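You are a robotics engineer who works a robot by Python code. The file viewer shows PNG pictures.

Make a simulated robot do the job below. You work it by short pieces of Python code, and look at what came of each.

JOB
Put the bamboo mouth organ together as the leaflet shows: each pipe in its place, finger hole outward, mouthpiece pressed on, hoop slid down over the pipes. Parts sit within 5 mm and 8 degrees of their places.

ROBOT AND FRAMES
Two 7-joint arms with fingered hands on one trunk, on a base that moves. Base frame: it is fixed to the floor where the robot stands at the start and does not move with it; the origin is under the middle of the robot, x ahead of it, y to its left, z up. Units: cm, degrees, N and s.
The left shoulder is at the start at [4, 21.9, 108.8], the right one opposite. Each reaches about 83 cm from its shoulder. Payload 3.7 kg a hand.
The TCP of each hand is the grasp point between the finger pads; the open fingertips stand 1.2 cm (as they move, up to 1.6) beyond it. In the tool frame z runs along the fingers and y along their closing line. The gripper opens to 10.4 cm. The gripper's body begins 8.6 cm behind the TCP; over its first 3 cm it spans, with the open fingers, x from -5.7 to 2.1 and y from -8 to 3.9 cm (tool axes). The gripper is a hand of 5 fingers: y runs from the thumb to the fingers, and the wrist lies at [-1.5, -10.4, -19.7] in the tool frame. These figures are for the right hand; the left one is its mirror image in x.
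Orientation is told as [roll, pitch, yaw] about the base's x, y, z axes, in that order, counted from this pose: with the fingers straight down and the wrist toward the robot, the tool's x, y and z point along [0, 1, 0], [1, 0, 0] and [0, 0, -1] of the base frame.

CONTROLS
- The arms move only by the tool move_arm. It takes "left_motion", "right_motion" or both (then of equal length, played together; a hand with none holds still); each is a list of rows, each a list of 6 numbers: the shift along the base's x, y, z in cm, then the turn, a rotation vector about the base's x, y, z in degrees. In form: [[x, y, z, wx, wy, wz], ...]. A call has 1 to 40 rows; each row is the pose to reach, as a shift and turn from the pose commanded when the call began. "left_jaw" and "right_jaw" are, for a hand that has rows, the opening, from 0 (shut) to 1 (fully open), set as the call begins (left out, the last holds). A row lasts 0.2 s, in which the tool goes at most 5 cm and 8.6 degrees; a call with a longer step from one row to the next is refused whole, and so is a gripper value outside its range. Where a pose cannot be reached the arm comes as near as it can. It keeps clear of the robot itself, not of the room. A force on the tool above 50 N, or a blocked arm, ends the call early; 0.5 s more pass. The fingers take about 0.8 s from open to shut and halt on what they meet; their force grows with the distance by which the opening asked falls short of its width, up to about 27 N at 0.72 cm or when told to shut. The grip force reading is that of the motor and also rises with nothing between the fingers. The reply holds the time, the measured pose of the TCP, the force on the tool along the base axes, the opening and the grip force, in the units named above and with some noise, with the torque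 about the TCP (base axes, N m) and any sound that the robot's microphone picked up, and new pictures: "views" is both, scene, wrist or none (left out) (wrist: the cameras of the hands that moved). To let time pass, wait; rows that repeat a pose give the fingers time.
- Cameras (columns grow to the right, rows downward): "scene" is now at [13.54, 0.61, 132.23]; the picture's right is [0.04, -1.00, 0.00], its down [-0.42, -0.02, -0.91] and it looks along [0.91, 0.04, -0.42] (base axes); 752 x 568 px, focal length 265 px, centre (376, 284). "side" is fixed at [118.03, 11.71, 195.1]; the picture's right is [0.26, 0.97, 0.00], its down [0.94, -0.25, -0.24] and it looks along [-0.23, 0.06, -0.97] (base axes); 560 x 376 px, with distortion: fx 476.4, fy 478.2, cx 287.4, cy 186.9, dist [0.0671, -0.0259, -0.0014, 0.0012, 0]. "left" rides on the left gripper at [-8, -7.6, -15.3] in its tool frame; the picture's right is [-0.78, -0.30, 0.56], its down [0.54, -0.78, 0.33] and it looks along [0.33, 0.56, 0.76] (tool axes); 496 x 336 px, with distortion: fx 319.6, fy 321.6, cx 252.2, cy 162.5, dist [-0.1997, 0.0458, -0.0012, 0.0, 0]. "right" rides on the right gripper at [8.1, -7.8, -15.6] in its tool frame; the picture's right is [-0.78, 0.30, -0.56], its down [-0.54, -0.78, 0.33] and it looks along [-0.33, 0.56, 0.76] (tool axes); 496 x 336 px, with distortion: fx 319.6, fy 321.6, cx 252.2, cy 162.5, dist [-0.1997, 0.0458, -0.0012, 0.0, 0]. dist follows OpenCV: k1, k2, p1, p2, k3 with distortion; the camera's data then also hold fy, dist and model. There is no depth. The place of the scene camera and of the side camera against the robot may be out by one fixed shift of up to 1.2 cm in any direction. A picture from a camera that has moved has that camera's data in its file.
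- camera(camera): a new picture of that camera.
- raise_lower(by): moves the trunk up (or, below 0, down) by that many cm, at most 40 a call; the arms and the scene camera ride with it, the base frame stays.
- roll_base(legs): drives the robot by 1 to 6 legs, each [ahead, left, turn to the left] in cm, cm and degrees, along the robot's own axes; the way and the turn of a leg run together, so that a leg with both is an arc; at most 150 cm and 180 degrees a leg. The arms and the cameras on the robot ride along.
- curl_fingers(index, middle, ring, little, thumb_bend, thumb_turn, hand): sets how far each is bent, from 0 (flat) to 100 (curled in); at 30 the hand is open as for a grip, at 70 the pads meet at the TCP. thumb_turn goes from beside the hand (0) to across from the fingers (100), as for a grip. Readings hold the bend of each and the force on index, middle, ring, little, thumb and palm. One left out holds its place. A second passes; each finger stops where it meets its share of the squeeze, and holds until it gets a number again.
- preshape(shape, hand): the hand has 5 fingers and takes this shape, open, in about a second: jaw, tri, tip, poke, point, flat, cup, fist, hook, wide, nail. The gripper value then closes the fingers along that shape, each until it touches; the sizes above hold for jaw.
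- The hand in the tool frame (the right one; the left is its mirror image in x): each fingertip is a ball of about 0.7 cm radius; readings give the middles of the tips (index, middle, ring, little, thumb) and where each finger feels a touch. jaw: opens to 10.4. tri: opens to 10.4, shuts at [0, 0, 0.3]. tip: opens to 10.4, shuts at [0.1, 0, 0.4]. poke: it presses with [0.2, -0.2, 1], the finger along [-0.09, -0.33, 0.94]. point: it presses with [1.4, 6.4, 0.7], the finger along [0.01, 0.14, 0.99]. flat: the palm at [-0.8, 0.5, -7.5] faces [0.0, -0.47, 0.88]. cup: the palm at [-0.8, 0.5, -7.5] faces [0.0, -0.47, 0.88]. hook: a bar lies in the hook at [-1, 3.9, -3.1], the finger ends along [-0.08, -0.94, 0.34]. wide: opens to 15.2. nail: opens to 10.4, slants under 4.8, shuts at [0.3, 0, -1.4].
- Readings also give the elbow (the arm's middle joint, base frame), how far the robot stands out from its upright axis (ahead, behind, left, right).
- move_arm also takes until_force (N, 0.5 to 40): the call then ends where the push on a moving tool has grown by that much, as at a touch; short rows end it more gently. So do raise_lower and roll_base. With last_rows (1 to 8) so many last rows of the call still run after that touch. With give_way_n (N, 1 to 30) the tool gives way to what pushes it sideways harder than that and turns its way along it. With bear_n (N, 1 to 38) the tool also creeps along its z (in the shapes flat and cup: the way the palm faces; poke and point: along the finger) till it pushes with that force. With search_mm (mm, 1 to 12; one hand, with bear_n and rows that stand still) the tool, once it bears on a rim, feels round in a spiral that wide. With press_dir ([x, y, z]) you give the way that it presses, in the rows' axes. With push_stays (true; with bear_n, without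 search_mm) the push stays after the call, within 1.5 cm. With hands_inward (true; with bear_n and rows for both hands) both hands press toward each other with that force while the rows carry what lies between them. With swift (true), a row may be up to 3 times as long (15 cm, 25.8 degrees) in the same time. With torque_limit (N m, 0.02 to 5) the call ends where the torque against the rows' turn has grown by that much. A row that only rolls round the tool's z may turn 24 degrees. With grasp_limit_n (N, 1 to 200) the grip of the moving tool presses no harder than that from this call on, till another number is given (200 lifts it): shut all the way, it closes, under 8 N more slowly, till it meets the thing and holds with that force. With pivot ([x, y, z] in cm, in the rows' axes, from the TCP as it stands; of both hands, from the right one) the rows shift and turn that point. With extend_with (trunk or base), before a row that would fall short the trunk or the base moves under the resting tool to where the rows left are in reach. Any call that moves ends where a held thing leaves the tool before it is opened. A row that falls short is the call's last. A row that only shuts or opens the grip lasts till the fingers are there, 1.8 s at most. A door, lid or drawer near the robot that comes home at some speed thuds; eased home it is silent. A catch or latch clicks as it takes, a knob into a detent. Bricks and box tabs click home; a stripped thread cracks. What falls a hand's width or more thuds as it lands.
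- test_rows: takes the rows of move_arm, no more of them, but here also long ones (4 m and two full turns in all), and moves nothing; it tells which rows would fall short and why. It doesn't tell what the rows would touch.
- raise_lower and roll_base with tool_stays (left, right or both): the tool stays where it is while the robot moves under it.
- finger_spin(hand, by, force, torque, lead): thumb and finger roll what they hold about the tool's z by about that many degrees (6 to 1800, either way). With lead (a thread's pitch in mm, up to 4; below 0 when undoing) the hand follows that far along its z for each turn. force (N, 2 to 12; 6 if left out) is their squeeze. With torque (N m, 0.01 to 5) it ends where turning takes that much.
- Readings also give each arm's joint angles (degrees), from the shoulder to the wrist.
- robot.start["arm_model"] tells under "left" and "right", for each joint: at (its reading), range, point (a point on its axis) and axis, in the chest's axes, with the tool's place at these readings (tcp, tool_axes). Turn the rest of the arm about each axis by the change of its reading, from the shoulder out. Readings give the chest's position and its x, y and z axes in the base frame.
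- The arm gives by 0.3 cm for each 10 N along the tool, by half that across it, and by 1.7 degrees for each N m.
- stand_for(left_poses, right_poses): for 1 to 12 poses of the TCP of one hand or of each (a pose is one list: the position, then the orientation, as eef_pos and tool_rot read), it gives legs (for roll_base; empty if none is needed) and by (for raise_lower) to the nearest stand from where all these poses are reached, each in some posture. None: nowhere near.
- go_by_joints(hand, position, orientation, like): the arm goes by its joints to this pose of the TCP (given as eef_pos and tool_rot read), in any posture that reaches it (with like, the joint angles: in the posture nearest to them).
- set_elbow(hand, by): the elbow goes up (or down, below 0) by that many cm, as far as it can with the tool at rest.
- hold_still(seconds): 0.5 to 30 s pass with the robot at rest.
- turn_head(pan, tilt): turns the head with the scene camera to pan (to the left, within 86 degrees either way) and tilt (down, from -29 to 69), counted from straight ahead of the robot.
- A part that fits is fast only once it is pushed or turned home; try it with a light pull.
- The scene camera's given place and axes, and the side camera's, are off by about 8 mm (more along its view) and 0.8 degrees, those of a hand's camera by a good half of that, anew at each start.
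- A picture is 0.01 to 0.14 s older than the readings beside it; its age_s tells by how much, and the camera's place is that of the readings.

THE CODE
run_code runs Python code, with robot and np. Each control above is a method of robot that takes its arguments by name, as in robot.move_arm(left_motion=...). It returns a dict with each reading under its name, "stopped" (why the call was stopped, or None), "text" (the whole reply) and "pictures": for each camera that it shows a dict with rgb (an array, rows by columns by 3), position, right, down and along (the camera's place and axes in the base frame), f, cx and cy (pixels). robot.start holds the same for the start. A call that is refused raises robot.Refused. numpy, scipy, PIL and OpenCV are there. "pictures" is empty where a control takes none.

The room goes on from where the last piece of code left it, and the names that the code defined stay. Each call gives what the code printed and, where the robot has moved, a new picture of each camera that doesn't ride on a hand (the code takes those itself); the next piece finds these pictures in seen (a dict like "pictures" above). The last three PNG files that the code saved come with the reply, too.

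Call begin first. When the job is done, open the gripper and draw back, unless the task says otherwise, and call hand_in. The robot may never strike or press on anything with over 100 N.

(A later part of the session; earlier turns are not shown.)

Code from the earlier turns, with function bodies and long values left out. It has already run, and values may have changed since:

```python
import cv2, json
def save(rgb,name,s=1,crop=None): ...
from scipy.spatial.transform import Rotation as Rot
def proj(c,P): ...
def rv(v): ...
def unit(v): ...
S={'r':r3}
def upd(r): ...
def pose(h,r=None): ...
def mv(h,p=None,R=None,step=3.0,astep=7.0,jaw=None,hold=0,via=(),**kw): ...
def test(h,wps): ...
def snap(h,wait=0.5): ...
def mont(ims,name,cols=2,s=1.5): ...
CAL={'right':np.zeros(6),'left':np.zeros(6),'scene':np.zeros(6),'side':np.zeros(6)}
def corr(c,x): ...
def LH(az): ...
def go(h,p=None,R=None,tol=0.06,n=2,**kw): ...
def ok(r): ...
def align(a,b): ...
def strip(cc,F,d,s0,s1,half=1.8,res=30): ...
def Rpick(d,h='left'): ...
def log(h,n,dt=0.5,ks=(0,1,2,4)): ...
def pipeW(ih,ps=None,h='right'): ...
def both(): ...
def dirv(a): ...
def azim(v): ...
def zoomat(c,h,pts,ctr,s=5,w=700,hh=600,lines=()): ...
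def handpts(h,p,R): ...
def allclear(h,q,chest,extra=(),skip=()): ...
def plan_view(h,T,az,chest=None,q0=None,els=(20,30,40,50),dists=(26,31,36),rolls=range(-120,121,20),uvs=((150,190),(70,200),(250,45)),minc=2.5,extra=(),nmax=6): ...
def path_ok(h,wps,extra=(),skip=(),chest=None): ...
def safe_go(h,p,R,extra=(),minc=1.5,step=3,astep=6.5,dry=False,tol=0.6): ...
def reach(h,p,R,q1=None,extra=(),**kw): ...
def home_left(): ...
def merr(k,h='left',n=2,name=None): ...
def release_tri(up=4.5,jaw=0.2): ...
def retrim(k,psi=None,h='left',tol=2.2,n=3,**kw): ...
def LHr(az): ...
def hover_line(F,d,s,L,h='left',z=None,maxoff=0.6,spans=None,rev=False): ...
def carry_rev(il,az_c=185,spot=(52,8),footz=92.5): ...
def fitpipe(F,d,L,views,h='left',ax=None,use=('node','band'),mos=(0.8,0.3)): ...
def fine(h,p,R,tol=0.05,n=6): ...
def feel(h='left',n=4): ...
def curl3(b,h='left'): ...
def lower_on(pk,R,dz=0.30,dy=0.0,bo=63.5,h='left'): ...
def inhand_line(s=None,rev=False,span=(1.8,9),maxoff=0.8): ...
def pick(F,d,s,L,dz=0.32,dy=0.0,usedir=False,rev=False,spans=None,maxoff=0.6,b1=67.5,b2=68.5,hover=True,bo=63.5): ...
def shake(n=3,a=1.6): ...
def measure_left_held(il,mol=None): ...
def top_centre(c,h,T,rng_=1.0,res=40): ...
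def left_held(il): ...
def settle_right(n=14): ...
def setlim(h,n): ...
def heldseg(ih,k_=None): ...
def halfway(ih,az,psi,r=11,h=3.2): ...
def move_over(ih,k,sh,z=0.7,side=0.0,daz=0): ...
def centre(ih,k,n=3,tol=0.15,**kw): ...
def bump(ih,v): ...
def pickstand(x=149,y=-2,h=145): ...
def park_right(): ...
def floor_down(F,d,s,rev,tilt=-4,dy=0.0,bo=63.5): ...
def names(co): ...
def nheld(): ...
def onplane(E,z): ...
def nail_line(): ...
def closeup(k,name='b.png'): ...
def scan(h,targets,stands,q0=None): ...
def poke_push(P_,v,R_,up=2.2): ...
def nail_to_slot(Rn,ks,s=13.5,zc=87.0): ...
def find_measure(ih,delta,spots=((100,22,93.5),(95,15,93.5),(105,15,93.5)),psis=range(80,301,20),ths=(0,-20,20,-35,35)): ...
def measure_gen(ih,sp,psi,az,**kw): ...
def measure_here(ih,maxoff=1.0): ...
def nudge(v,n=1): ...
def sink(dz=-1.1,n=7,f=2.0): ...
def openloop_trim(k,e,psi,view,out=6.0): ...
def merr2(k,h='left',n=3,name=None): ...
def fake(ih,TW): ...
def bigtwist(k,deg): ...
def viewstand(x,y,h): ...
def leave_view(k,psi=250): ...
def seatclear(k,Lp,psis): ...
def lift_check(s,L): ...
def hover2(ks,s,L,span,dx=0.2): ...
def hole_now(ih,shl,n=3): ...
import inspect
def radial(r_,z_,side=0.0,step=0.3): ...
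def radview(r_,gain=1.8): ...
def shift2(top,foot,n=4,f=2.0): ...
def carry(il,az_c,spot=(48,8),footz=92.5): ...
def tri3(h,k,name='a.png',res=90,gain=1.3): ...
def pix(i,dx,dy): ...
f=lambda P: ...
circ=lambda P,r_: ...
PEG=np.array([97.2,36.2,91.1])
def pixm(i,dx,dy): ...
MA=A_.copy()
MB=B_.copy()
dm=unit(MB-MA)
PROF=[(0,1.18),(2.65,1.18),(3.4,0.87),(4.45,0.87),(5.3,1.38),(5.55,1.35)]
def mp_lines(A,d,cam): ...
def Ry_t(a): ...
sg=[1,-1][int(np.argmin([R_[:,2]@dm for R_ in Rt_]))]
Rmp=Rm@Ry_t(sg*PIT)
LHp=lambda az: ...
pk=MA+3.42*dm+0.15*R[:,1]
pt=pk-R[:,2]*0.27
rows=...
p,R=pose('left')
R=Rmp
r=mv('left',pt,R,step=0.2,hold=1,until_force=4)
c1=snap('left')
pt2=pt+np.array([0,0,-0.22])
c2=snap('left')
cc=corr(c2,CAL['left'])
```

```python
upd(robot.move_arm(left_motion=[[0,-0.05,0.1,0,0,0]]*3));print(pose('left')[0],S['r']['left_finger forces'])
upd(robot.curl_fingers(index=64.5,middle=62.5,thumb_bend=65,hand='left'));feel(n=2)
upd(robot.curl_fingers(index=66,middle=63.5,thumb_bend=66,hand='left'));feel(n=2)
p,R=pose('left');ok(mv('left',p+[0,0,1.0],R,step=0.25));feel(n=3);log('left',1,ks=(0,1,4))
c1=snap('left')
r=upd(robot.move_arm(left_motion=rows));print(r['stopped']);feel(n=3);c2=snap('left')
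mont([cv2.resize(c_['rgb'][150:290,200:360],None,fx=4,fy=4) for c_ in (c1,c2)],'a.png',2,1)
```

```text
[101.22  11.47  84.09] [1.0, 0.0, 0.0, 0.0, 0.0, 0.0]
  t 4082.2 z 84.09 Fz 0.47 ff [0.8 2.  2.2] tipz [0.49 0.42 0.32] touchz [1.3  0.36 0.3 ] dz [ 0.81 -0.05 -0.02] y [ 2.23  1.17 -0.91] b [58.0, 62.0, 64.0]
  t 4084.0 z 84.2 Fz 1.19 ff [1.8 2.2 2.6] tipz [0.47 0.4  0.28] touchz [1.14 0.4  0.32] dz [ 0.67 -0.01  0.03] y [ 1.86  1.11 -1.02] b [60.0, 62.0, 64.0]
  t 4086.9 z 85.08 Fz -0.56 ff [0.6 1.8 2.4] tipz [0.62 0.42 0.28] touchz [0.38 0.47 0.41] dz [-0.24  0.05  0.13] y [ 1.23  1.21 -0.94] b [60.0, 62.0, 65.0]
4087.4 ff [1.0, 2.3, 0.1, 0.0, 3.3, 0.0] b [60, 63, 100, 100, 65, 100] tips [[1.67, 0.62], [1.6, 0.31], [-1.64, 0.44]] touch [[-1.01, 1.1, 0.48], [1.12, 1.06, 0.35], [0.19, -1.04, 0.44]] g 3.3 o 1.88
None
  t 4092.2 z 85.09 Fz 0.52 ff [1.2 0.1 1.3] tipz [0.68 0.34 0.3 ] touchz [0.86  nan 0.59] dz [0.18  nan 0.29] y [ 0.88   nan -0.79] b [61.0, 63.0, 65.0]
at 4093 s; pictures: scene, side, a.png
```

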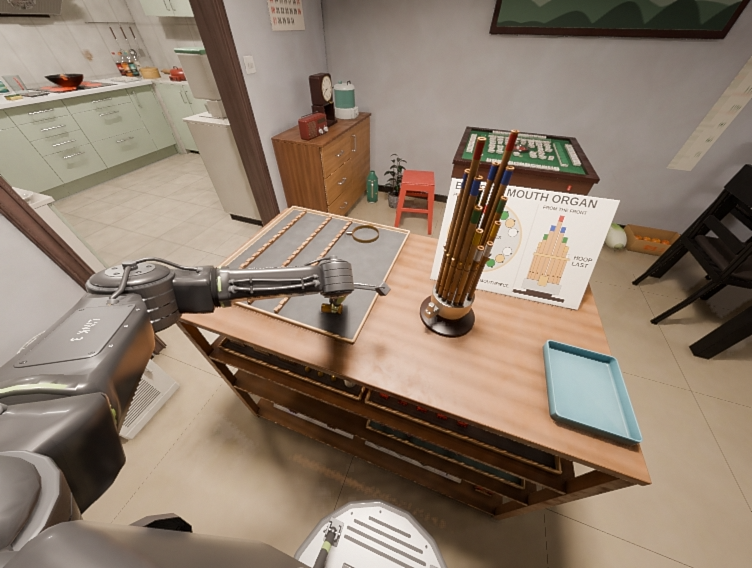

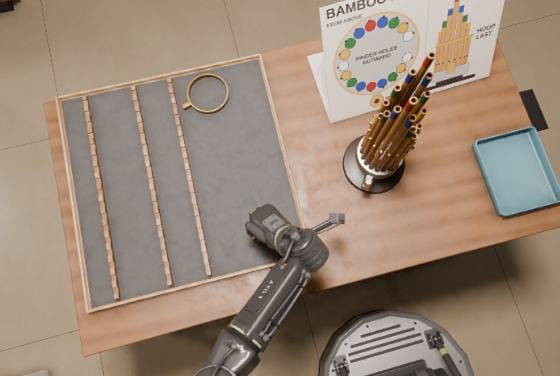

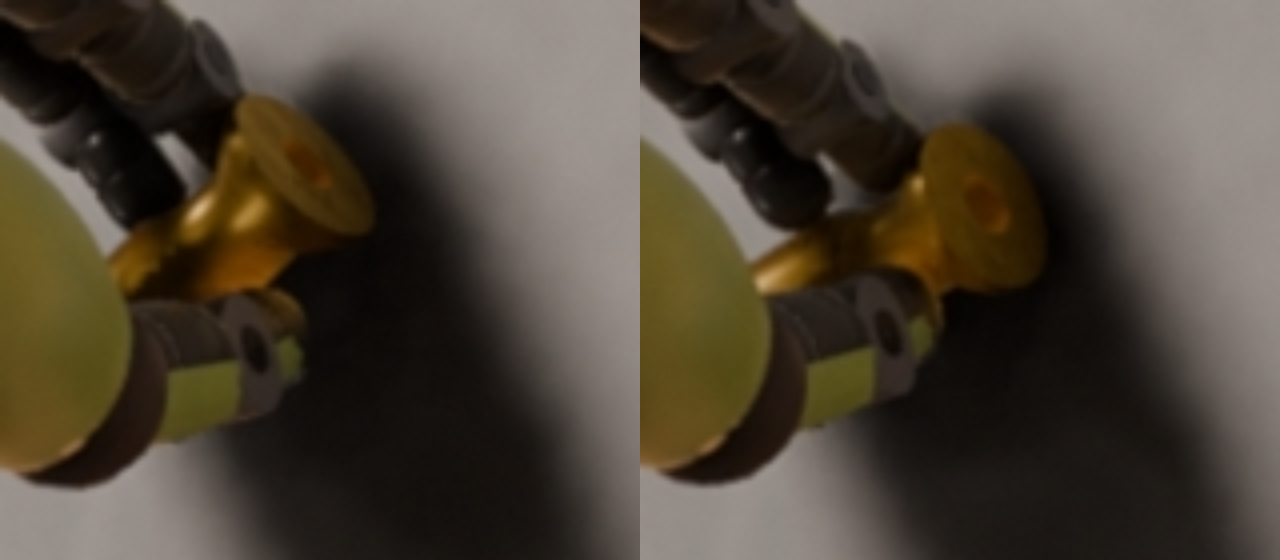

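```python
p,R=pose('left');r=mv('left',p+[0,0,-0.55],Rmp,step=0.15,until_force=2.5,hold=1);print(r['stopped'],pose('left')[0])
curl3(60);curl3(52);R=Rmp
ok(go('left',pk-R[:,2]*4.0,R,tol=0.1,step=1.0))
c=snap('left');cc=corr(c,CAL['left'])
save(zoomat(c,'left',[pk],pk,s=4,w=800,hh=640,lines=mp_lines(MA,dm,cc['position'])),'a.png',1.0)
```

```text
STOPPED stopped in row 3 (left hand): the force on the tool changed by as much as was asked; the commanded pose now lies on the row's line, as far along as the tool got
stopped in row 3 (left hand): the force on the tool changed by as much as was asked; the commanded pose now lies on the row's line, as far along as the tool got [101.22  11.52  85.04]
at 4099 s; pictures: scene, side, a.png
```

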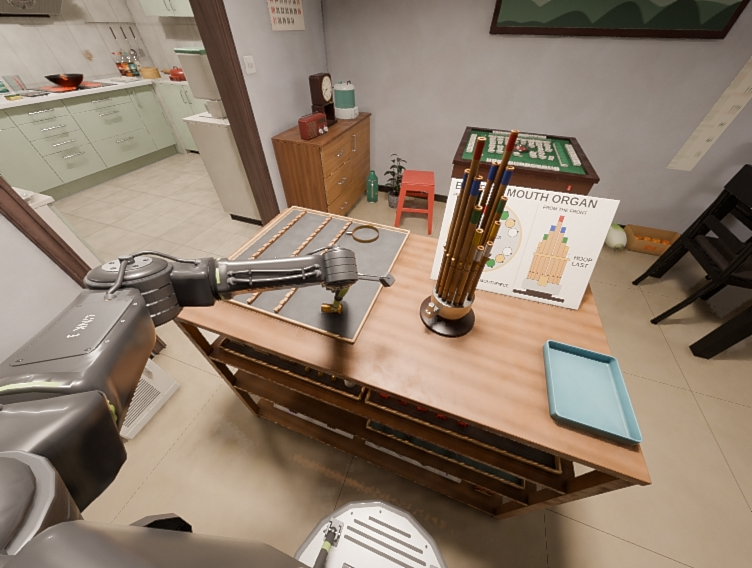

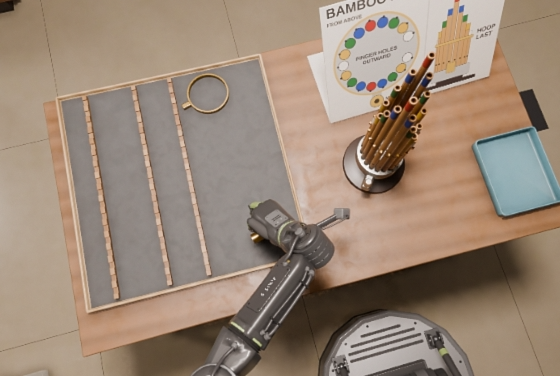

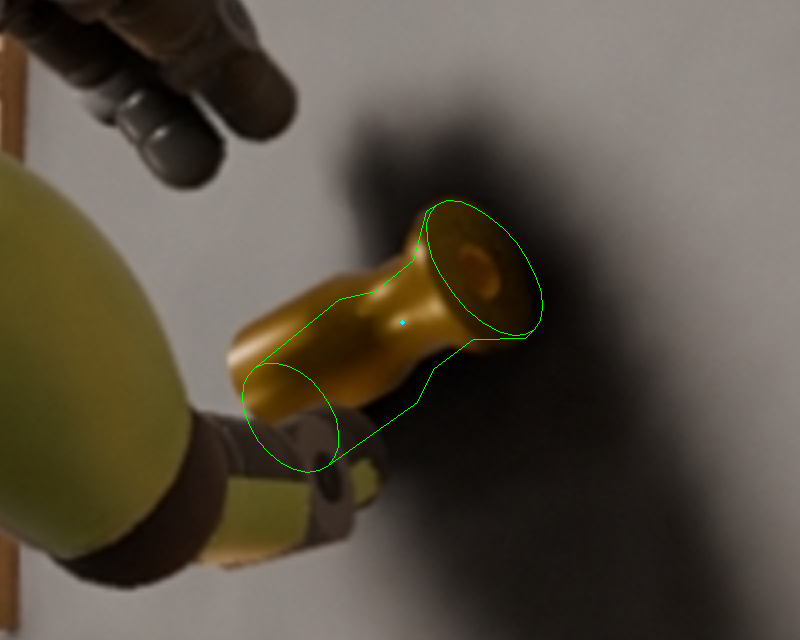

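```python
from scipy.optimize import minimize
def goldmap(rgb):
    f=rgb.astype(float)+2;y=(f[...,1]-f[...,2])/f.sum(2);rg=f[...,0]/f[...,1]
    return np.clip((y-0.13)/0.1,0,1)*np.clip((rg-1.1)/0.12,0,1)
TT=np.linspace(0,2*np.pi,28,endpoint=False)
def mp_mask(cc,A,d,box,ss=4):
    u0,v0,u1,v1=box;m=np.zeros(((v1-v0)*ss,(u1-u0)*ss),np.uint8)
    n=unit(np.cross(d,[0.3,0.5,0.81]));m2=np.cross(d,n);ring=np.cos(TT)[:,None]*n+np.sin(TT)[:,None]*m2
    C=[(proj(cc,A+s_*d+r_*ring)-[u0-0.5,v0-0.5])*ss-0.5 for s_,r_ in PROF]
    for a_,b_ in zip(C[:-1],C[1:]): cv2.fillConvexPoly(m,cv2.convexHull(np.round(np.vstack([a_,b_])*16).astype(np.int32)),255,shift=4)
    return cv2.resize(m,(u1-u0,v1-v0),interpolation=cv2.INTER_AREA)/255.
def mp_fit(views,par,x0,wbg=0.45,step=0.3):
    D=[]
    for c,h in views:
        cc=corr(c,CAL[h]);A,d=par(x0);u,v=proj(cc,A+2.8*d)[0];w=int(4.8*cc['f']/np.linalg.norm(A-cc['position']))
        box=(max(0,int(u-w)),max(0,int(v-w)),min(496,int(u+w)),min(336,int(v+w)));rgb=c['rgb'][box[1]:box[3],box[0]:box[2]]
        g=goldmap(rgb);D.append((cc,box,g-wbg*(1-g)))
    f=lambda x:-sum((mp_mask(cc,*par(x),box)*W).sum() for cc,box,W in D)
    x=np.array(x0,float)
    for st in (step,step/3): x=minimize(f,x,method='Nelder-Mead',options=dict(initial_simplex=np.vstack([x,x+st*np.eye(len(x))]),xatol=0.005,fatol=0.05)).x
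    return x
def floor_fit(c,A0,B0):
    def par(x):
        a=np.array([x[0],x[1],A0[2]]);az=azim(B0-A0)+10*x[2];d=unit(dirv(az)*5.5+[0,0,B0[2]-A0[2]]);return a,d
    x=mp_fit([(c,'left')],par,[A0[0],A0[1],0]);return par(x)
MA2,dm2=floor_fit(c,MA+0.5*R[:,1],MB+0.1*R[:,1]);print(MA2,dm2,azim(dm2))
save(zoomat(c,'left',[pk],pk,s=4,w=800,hh=640,lines=mp_lines(MA2,dm2,cc['position'])),'a.png',1.0)
```

```text
[101.92   7.86  83.91] [-0.22  0.97  0.06] 102.79203456587273
at 4099 s; pictures: a.png
```

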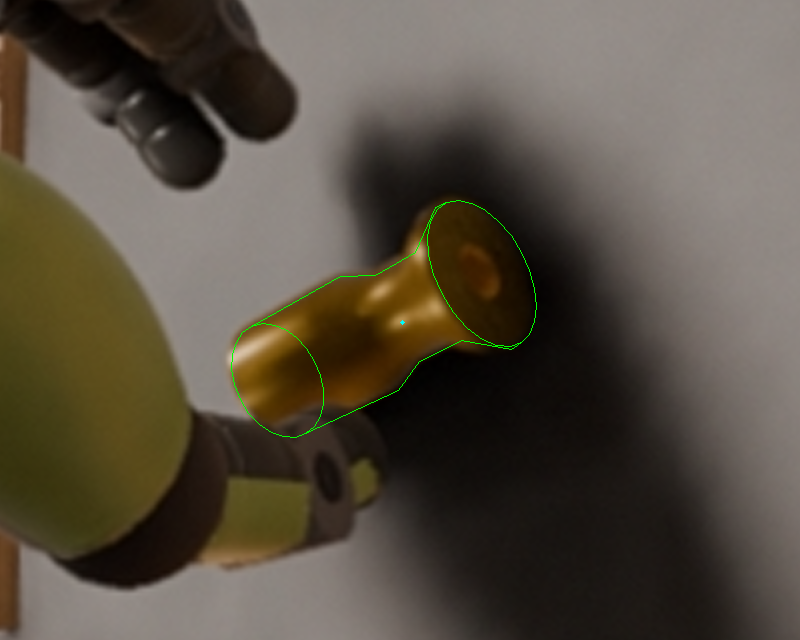

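```python
PROF=[(0,1.18),(2.65,1.18),(3.4,0.88),(4.35,0.88),(5.2,1.44),(5.5,1.42)]
MA,dm=floor_fit(c,MA2,MA2+5.5*dm2);MB=MA+5.5*dm
Rmp=Rpick(dm,'left')@Ry_t(sg*14);R=Rmp
pk=MA+3.5*dm-0.03*R[:,1];pt=pk-R[:,2]*0.27;pt[2]=84.30;print(pt)
ok(go('left',pt-2.5*R[:,2],R,tol=0.06))
r=mv('left',pt,R,step=0.3,until_force=3,hold=1);assert not r['stopped']
print(fine('left',pt,R),S['r']['left_finger forces'])
curl3(59);log('left',1,ks=(0,1,4))
upd(robot.curl_fingers(index=64.5,middle=62.5,thumb_bend=65,hand='left'));feel(n=2);log('left',1,ks=(0,1,4))
save(cv2.resize(snap('left')['rgb'][150:290,200:360],None,fx=4,fy=4),'a.png',1.0)
```

```text
[101.16  11.31  84.3 ]
[ 0.07 -0.06 -0.03] [0.0, 0.0, 0.0, 0.0, 0.0, 0.0]
4105.7 ff [0.1, 0.0, 0.0, 0.0, 0.1, 0.0] b [59, 59, 100, 100, 58, 100] tips [[2.08, 0.45], [2.25, 0.45], [-2.22, 0.34]] touch [None, None, None] g 0.1 o 2.88
  t 4107.9 z 84.23 Fz 0.62 ff [1.6 1.5 2.8] tipz [0.33 0.29 0.45] touchz [0.37 0.29 0.34] dz [ 0.04 -0.   -0.11] y [ 0.91  1.08 -1.1 ] b [65.0, 64.0, 64.0]
4108.4 ff [1.5, 1.5, 0.1, 0.0, 2.7, 0.0] b [65, 64, 100, 100, 64, 100] tips [[1.36, 0.33], [1.52, 0.29], [-1.68, 0.45]] touch [[-0.53, 0.9, 0.34], [1.05, 0.95, 0.29], [0.21, -1.05, 0.38]] g 2.6 o 1.74
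at 4109 s; pictures: scene, side, a.png
```

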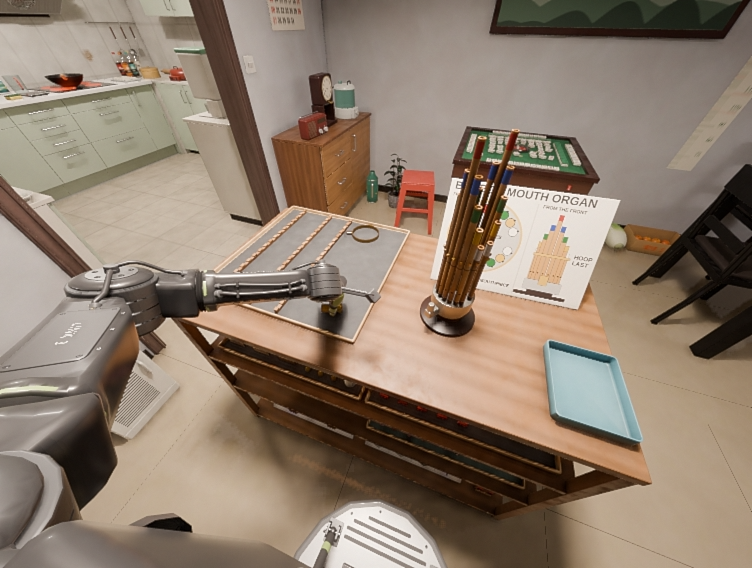

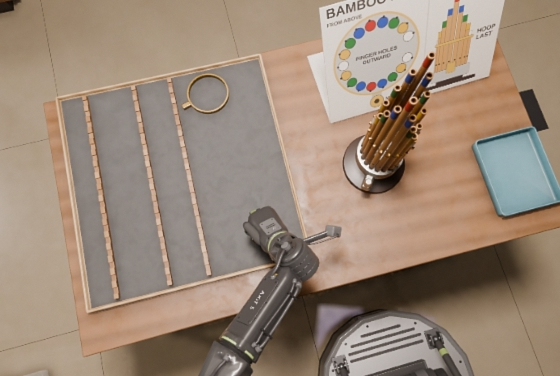

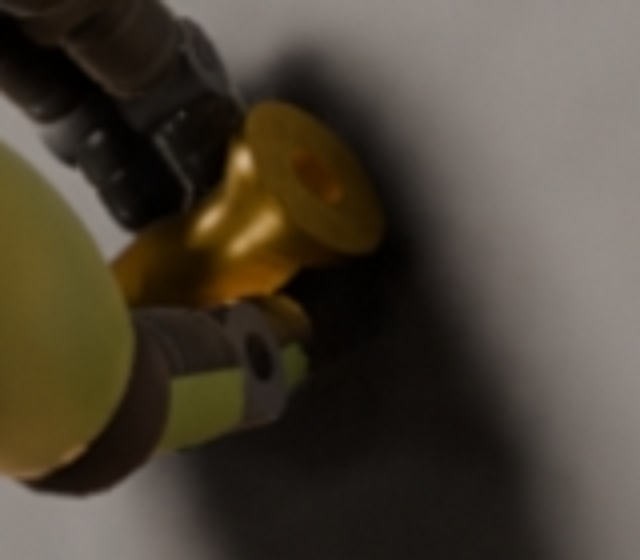

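```python
upd(robot.curl_fingers(index=66,middle=64,thumb_bend=66.2,hand='left'));feel(n=2)
p,R=pose('left');ok(mv('left',p+[0,0,1.0],R,step=0.25));feel(n=3);log('left',1,ks=(0,1,4))
c1=snap('left')
r=upd(robot.move_arm(left_motion=rows));print(r['stopped']);feel(n=3);c2=snap('left')
mont([cv2.resize(c_['rgb'][150:290,200:360],None,fx=4,fy=4) for c_ in (c1,c2)],'a.png',2,1)
```

```text
t 4110.8 z 84.34 Fz 1.94 ff [1.8 3.  5.8] tipz [0.5  0.52 0.44] touchz [0.48 0.52 0.44] dz [-0.02  0.    0.  ] y [ 1.    1.23 -0.95] b [63.0, 62.0, 67.0]
  t 4113.6 z 85.31 Fz -0.53 ff [2.1 3.1 5.3] tipz [0.5  0.52 0.44] touchz [0.53 0.49 0.42] dz [ 0.03 -0.03 -0.02] y [ 0.99  1.24 -0.88] b [62.0, 61.0, 67.0]
4114.1 ff [2.1, 3.1, 0.0, 0.1, 5.2, 0.0] b [62, 61, 100, 100, 67, 100] tips [[1.65, 0.5], [1.66, 0.52], [-1.46, 0.44]] touch [[-0.61, 0.94, 0.52], [1.11, 1.28, 0.56], [0.05, -0.93, 0.34]] g 5.3 o 1.68
None
  t 4118.9 z 85.33 Fz -0.49 ff [2.2 3.1 5.1] tipz [0.5  0.52 0.44] touchz [0.5  0.51 0.41] dz [ 0.   -0.01 -0.03] y [ 1.    1.18 -0.89] b [62.0, 61.0, 67.0]
at 4119 s; pictures: scene, side, a.png
```

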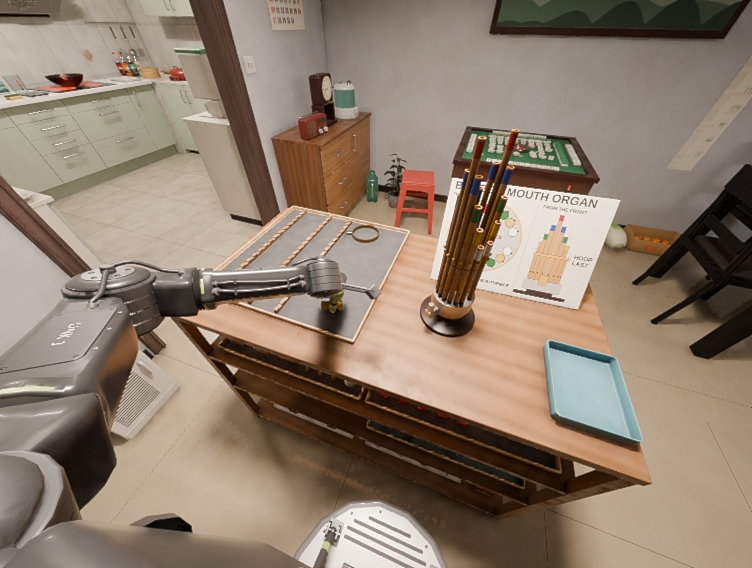

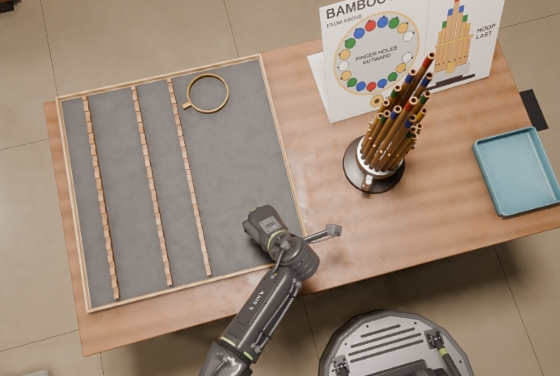

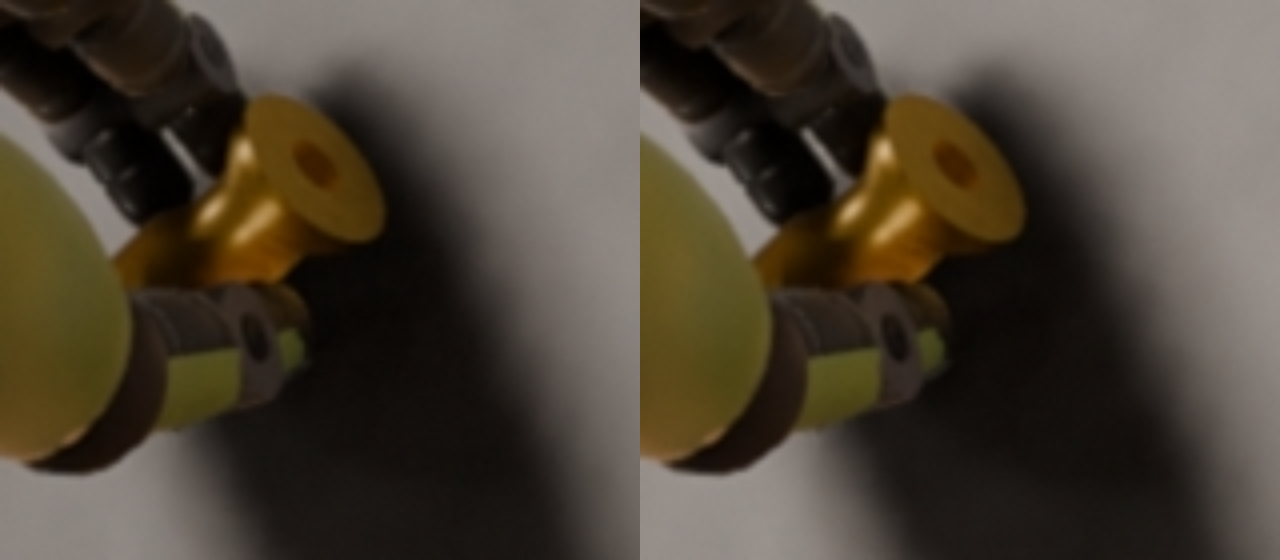

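```python
dt=unit([-np.cos(np.radians(14)),0,-np.sin(np.radians(14))]);im_=dict(F=np.array([0,0.05,0.45])-3.5*dt,d=dt,L=5.5)
def mp_pose(im_,Aw,azw):
    R_=LH(azw)@Ry_t(sg*14);R_=align(R_@im_['d'],[0,0,1])@R_;return np.array(Aw)-R_@im_['F'],R_
p,R=pose('left');ok(mv('left',p+[0,0,5],R,step=1.0))
spot=np.array([104,30,92.]);pe,Re=mp_pose(im_,spot,292)
Rmid=rv(Rot.from_matrix(Re@R.T).as_rotvec(degrees=True)*0.5)@R
wps=[(np.array([102,17,96.]),Rmid),(pe+[0,-4,2],Re),(pe,Re)]
t=test('left',wps)['text'].split('\n')[0];print(t,path_ok('left',wps)[:3]);assert t.startswith('every')
ok(go('left',pe,Re,via=wps[:-1],step=1.5,astep=4,tol=0.3));feel(n=2);print(S['r']['left_joint angles'],S['r']['left_elbow'])
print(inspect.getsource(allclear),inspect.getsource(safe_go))
for az in (10,30,50,70):
    o_=plan_view('right',spot+[0,0,2],az,els=(5,15,25),dists=(22,26),rolls=range(-120,121,20),uvs=((420,200),(350,190),(250,45)),minc=2.5,nmax=3)
    print('right view',az,[(x['el'],x['dist'],x['uv'],x['roll'],int(x['mg']),round(float(x['c']),1)) for x in o_])
```

```text
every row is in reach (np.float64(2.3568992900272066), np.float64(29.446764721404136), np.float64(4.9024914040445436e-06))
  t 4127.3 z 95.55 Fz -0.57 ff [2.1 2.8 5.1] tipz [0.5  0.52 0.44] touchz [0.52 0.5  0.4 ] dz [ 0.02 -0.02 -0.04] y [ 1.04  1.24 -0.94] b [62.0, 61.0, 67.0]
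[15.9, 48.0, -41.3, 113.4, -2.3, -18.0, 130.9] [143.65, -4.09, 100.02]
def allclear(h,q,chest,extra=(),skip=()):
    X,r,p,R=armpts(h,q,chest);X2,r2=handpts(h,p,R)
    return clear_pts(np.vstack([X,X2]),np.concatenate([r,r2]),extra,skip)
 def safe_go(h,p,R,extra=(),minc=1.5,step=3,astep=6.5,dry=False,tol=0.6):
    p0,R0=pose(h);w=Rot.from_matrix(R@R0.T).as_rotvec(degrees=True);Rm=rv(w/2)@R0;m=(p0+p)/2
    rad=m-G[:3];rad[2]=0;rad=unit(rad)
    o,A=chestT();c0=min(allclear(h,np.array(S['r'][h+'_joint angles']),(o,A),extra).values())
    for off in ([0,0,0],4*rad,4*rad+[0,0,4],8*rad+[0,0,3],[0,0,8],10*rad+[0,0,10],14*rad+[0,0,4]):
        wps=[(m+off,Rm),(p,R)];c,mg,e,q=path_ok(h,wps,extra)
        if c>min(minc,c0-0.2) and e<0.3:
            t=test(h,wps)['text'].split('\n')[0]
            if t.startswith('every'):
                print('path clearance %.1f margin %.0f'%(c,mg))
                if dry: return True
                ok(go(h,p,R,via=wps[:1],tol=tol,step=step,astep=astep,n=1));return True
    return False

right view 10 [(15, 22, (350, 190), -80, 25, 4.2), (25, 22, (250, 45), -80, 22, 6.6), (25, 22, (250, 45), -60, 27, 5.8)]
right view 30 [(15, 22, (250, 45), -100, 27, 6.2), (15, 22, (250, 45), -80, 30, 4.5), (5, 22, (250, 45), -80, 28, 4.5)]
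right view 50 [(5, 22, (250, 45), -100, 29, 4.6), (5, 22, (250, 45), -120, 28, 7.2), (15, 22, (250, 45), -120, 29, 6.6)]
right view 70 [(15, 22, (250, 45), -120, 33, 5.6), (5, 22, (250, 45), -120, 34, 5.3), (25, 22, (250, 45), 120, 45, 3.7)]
at 4127 s; pictures: scene, side
```

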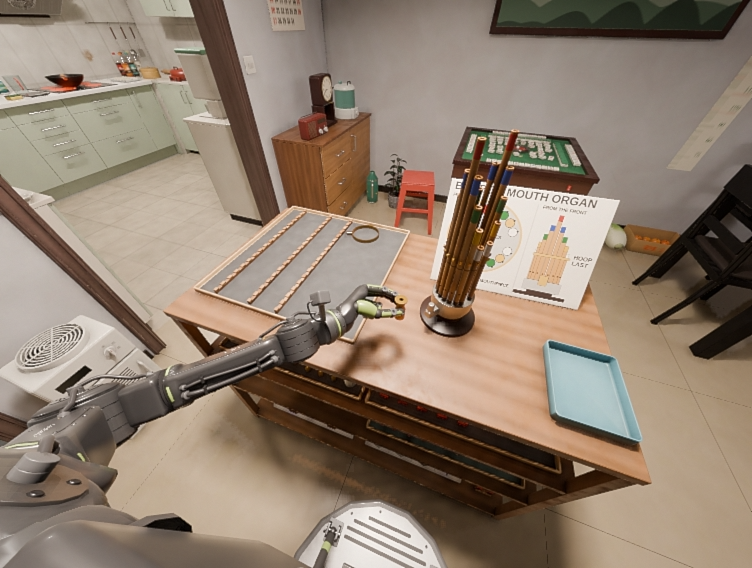

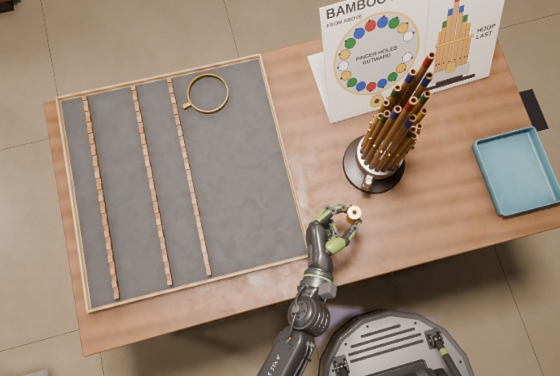

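```python
def hands_gap(pr,Rr,pl=None,Rl=None):
    if pl is None: pl,Rl=pose('left')
    X,r=handpts('right',pr,Rr);Y,s_=handpts('left',pl,Rl);Y=np.vstack([Y,pl+Rl@im_['F'],pl+Rl@(im_['F']+5.5*im_['d'])]);s_=np.r_[s_,1.3,1.5]
    return (np.linalg.norm(X[:,None]-Y[None],axis=2)-r[:,None]-s_[None]).min()
def left_extra():
    pl,Rl=pose('left');Y,s_=handpts('left',pl,Rl);out=[]
    for y,r_ in zip(Y,s_):
        for v in np.eye(3): out.append((y-(r_-0.5)*v,y+(r_-0.5)*v))
    return out+[(pl+Rl@im_['F'],pl+Rl@(im_['F']+5.5*im_['d']))]
def rlook(T,az,els=(12,20),dists=(22,25),others=(),gap=3.5):
    o_=plan_view('right',T,az,els=els,dists=dists,rolls=range(-140,141,20),uvs=((420,200),(350,190),(250,45),(130,120)),minc=2.5,nmax=40)
    o_=[x for x in o_ if min([hands_gap(x['p'],x['R'])]+[hands_gap(x['p'],x['R'],*o) for o in others])>gap]
    for x in o_[:5]:
        if reach('right',x['p'],x['R'],x['q'],left_extra()): print('rlook',az,x['el'],x['dist'],x['uv'],x['roll'],S['r']['right_joint angles']);return x
    raise RuntimeError('no view %d'%len(o_))
upd(robot.move_arm(right_motion=[[0]*6]*2,right_jaw=0.05))
x=rlook(spot+[0,0,2],65)
a,b=both();V1=(a,b)
Aw,dw=pipeW(im_,a['tcp'],'left')
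mont([zoomat(b,'right',[],Aw+2.5*dw,s=5,w=600,hh=560,lines=mp_lines(Aw,dw,corr(b,CAL['right'])['position'])),zoomat(a,'left',[],Aw+3.5*dw,s=4,w=600,hh=560,lines=mp_lines(Aw,dw,corr(a,CAL['left'])['position']))],'a.png',2,1)
```

```text
path clearance 3.7 margin 3
rlook 65 20 22 (130, 120) -60 [87.0, 32.4, -104.6, 97.0, 12.6, 3.7, 12.9]
at 4135 s; pictures: scene, side, a.png
```

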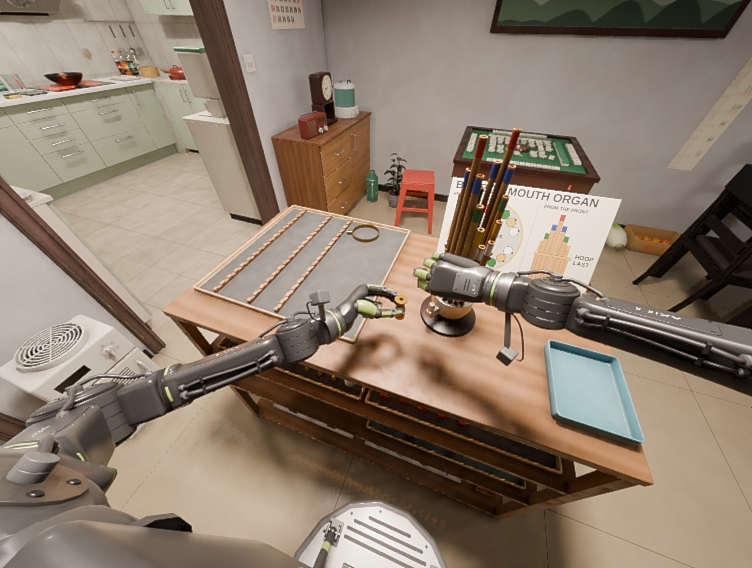

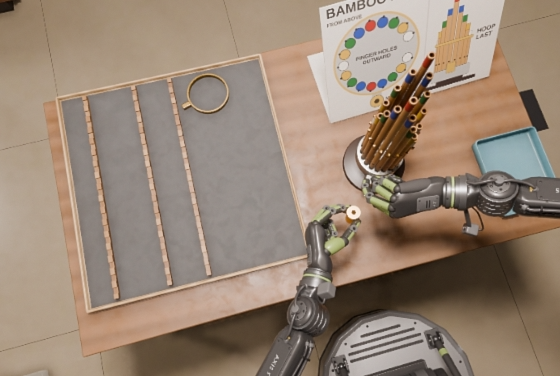

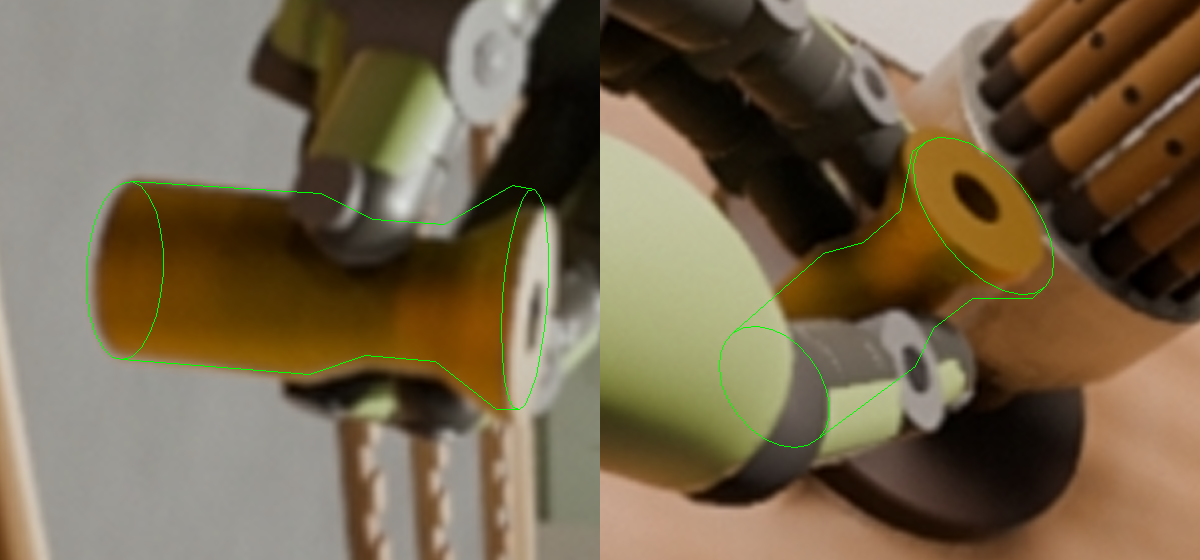

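```python
x=rlook(spot+[0,0,2],8,els=(10,18,26))
a,b=both();V2=(a,b)
def inhand_fit(Vs,im_,useleft=False):
    # axis direction shared, one shift per view across its line of sight
    pl,Rl=Vs[0][0]['tcp'];A0,d0_=pipeW(im_,(pl,Rl),'left');res=[]
    for a,b in Vs:
        cc=corr(b,CAL['right']);v=unit(A0-cc['position']);n=unit(np.cross([0,0,1],v))
        par=lambda x:(A0+x[0]*n+x[1]*d0_,unit(d0_+0.18*x[2]*n))
        x=mp_fit([(b,'right')],par,[0,0,0],wbg=0.35);res.append((n,x,par(x),b));print('shift %.2f up %.2f tilt %.1f'%(x[0],x[1],np.degrees(0.18*x[2])),np.round(n,2))
    return res
res=inhand_fit([V1,V2],im_)
mont([zoomat(b_,'right',[],A_+2.5*d_,s=5,w=600,hh=560,lines=mp_lines(A_,d_,corr(b_,CAL['right'])['position'])) for n,x,(A_,d_),b_ in res],'a.png',2,1)
```

```text
path clearance 4.2 margin 25
rlook 8 26 22 (130, 120) -60 [72.4, 11.7, -89.6, 113.0, 3.3, -90.0, 28.0]
shift -0.01 up -0.22 tilt -2.5 [ 0.91 -0.41  0.  ]
shift 0.03 up -0.01 tilt 2.4 [ 0.13 -0.99  0.  ]
at 4139 s; pictures: scene, side, a.png
```

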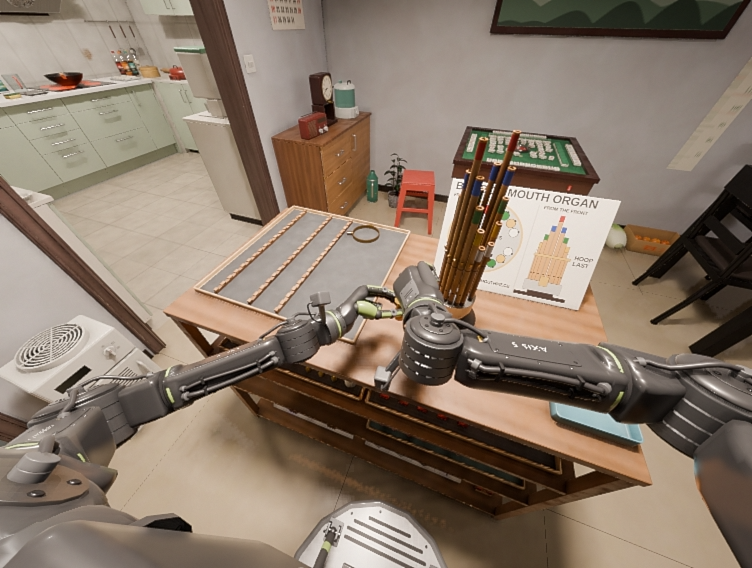

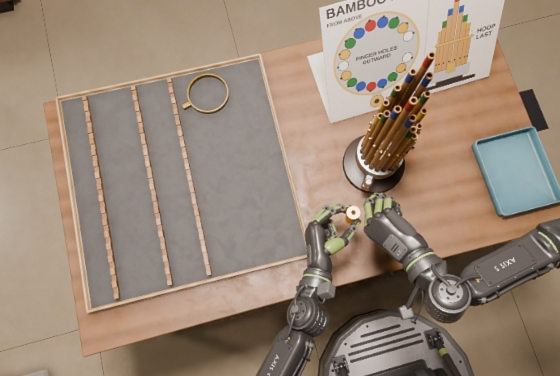

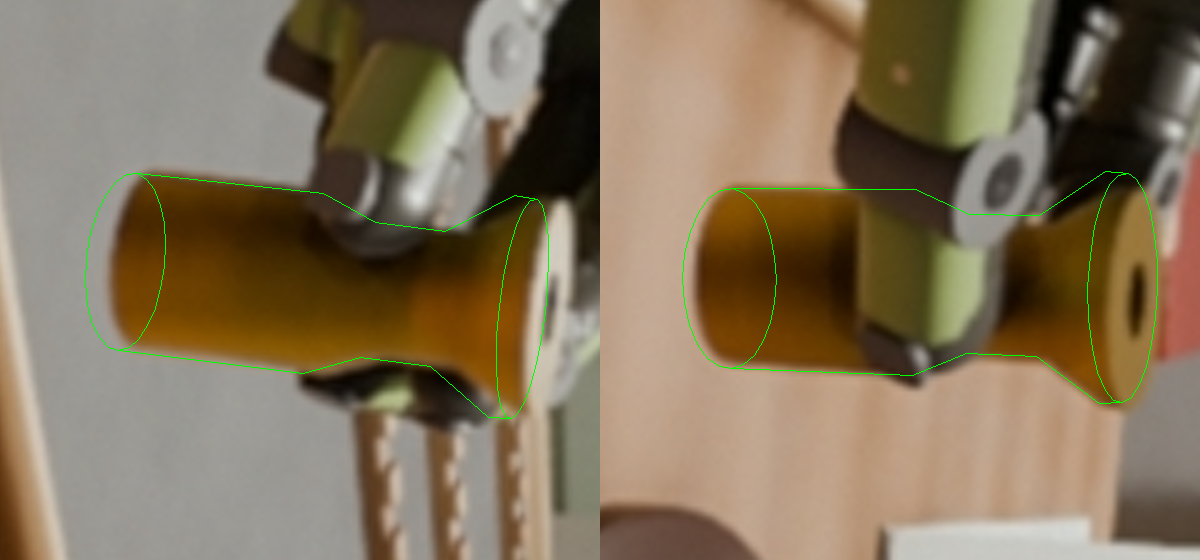

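```python
pl,Rl=V2[0]['tcp'];A0,d0_=pipeW(im_,(pl,Rl),'left')
im_=dict(F=Rl.T@(A0+[0,0,0.14]-pl),d=Rl.T@unit(d0_+[-0.0557,-0.0215,0]),L=5.5);print(im_)
AZW=297;fin=[mp_pose(im_,PEG+[0,0,z_],AZW) for z_ in (1.0,-2.2)];mid=mp_pose(im_,(spot+PEG)/2+[0,0,1],AZW)
for az in (5,30,55):
    o_=plan_view('right',PEG+[0,0,0.5],az,els=(8,15,22),dists=(22,25,28),rolls=range(-140,141,20),uvs=((420,200),(350,190),(250,45),(130,120)),minc=2.5,nmax=60)
    o_=[x for x in o_ if min([hands_gap(x['p'],x['R'])]+[hands_gap(x['p'],x['R'],*o) for o in fin+[mid]])>2.5]
    print(az,[(x['el'],x['dist'],x['uv'],x['roll'],int(x['mg']),int(x['q'][5])) for x in o_[:5]])
```

```text
{'F': array([3.26, 0.05, 1.26]), 'd': array([-0.97,  0.06, -0.24]), 'L': 5.5}
5 [(15, 25, (130, 120), -60, 28, -82), (8, 25, (130, 120), -60, 28, -81), (15, 25, (250, 45), -40, 25, -89), (8, 25, (250, 45), -40, 27, -87), (22, 25, (130, 120), -60, 29, -82)]
30 [(8, 25, (250, 45), -100, 29, -75), (8, 25, (250, 45), -120, 31, -81), (8, 25, (130, 120), -80, 27, -45), (15, 25, (130, 120), -80, 27, -45), (8, 25, (130, 120), -60, 29, -39)]
55 [(8, 25, (130, 120), -120, 33, -11), (8, 25, (130, 120), -140, 31, -19), (15, 25, (130, 120), -120, 32, -12), (8, 25, (250, 45), -140, 33, -45), (15, 25, (130, 120), -100, 36, -5)]
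at 4139 s; pictures: none, as the robot has not moved
```

```python
x=rlook(PEG+[0,0,0.5],52,els=(8,),dists=(25,),others=fin+[mid],gap=2.5)
pe,Re=fin[0];wps=[mid,(pe,Re)]
t=test('left',wps+[fin[1]])['text'].split('\n')[0];print(t);assert t.startswith('every')
r=mv('left',pe,Re,via=[mid],step=0.8,astep=2,until_force=3,hold=1);assert not r['stopped']
print(fine('left',pe,Re));feel(n=1)
def pegview(name='a.png',s=6):
    a,b=both();S['a']=a;S['b']=b;cc=corr(b,CAL['right']);Aw,dw=pipeW(im_,a['tcp'],'left')
    im,n,v,D=strip(cc,PEG,np.array([0,0,1.]),-3.5,7,2.6,100);im=im.copy();im[260,::8]=(0,255,0);im[::8,350]=(0,255,0)
    im=np.ascontiguousarray(np.rot90(im))
    print('model',Aw-PEG,'image right is',np.round(n,2),'el',round(float(np.degrees(np.arctan2(cc['position'][2]-PEG[2],np.linalg.norm((cc['position']-PEG)[:2])))),1))
    if name: save(im,name,0.8)
    return im
pegview()
```

```text
path clearance 4.1 margin 25
rlook 52 8 25 (130, 120) -120 [84.2, 39.9, -117.4, 113.4, -56.1, -25.9, 15.2]
every row is in reach
[-0.02 -0.03  0.05]
  t 4148.8 z 95.58 Fz -0.18 ff [2.2 3.  5. ] tipz [0.5  0.52 0.44] touchz [0.53 0.51 0.37] dz [ 0.03 -0.01 -0.07] y [ 1.05  1.26 -0.93] b [62.0, 61.0, 67.0]
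model [-0.04 -0.03  1.02] image right is [ 0.79 -0.61  0.  ] el 8.5
at 4149 s; pictures: scene, side, a.png
```

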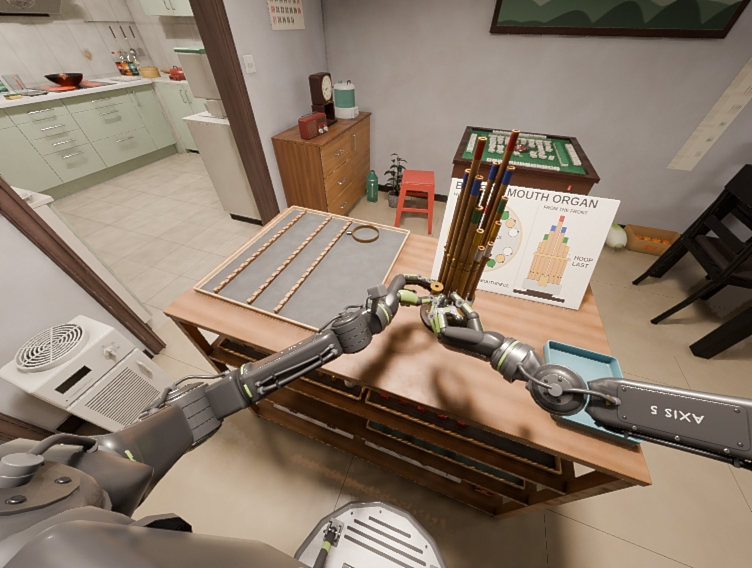

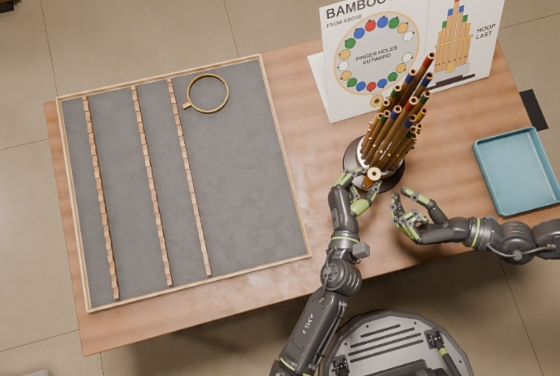

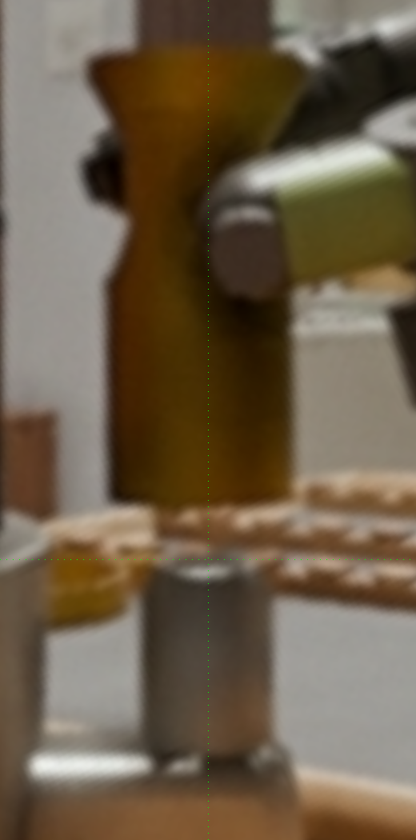

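```python
x=rlook(PEG+[0,0,0.5],2,els=(8,14),dists=(25,27),others=fin,gap=2.5)
pegview()
```

```text
path clearance 2.5 margin 28
rlook 2 8 25 (130, 120) -60 [57.0, 20.0, -92.3, 114.2, -31.1, -88.8, 29.7]
model [-0.09  0.04  1.04] image right is [ 0.02 -1.    0.  ] el 9.5
at 4153 s; pictures: scene, side, a.png
```

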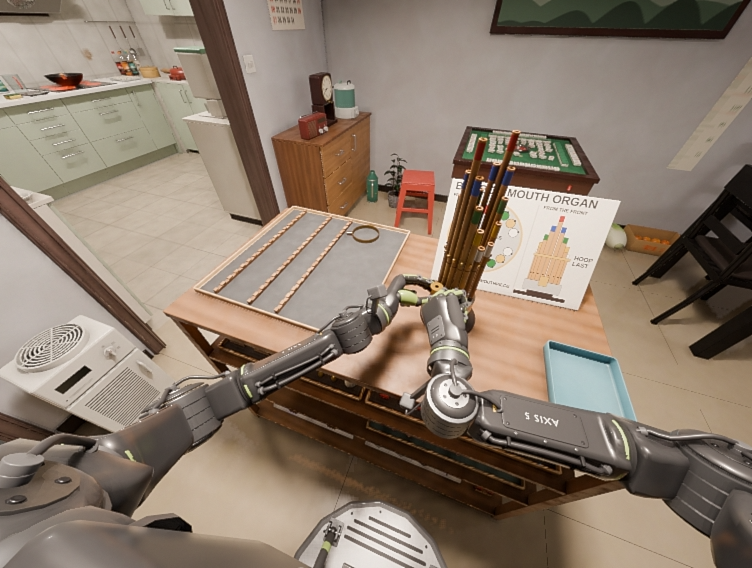

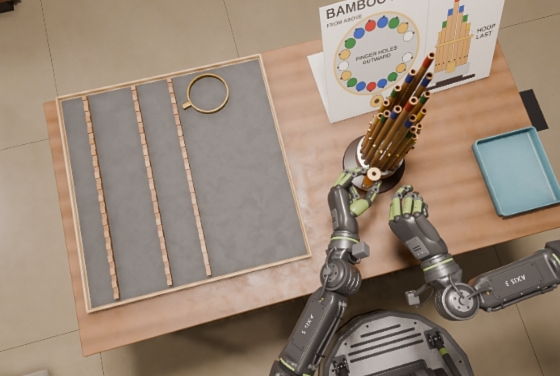

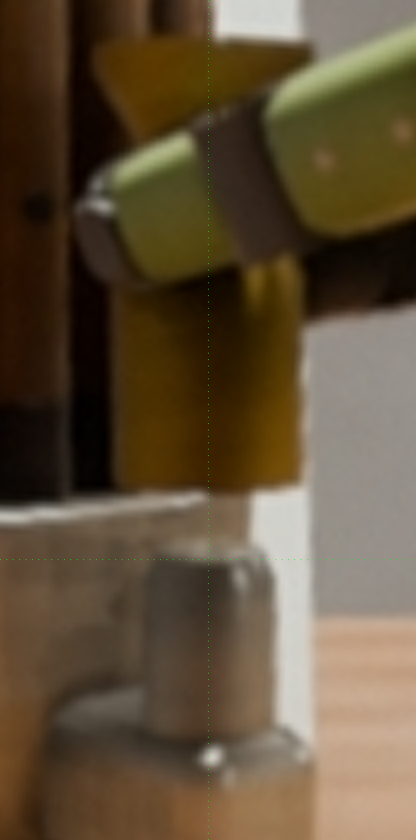

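```python
def lnudge(v,n=3,f=3):
    rows=[[float(v[0])*(i+1)/n,float(v[1])*(i+1)/n,float(v[2])*(i+1)/n,0,0,0] for i in range(n)];rows.append(rows[-1])
    r=upd(robot.move_arm(left_motion=rows,until_force=f));print(r['stopped'],pipeW(im_,h='left')[0]-PEG,r['left_contact_force'],r['left_finger forces'],r.get('sound'));return r
lnudge([0.09,-0.03,-0.5]);i1=pegview(None)
r=lnudge([0,0,-1.2],8,3);i2=pegview(None)
save(np.hstack([i1,i2]),'a.png',0.8)
```

```text
None [ 0.01 -0.14  0.49] [-0.5, -1.0, 0.0] [2.2, 2.8, 0.1, 0.0, 5.2, 0.1] None
model [-0.01 -0.16  0.46] image right is [ 0.02 -1.    0.  ] el 9.5
None [ 0.   -0.29 -0.52] [0.4, 0.1, -0.6] [2.4, 2.7, 0.0, 0.0, 5.1, 0.0] None
model [ 0.   -0.28 -0.52] image right is [ 0.02 -1.    0.  ] el 9.5
at 4157 s; pictures: scene, side, a.png
```

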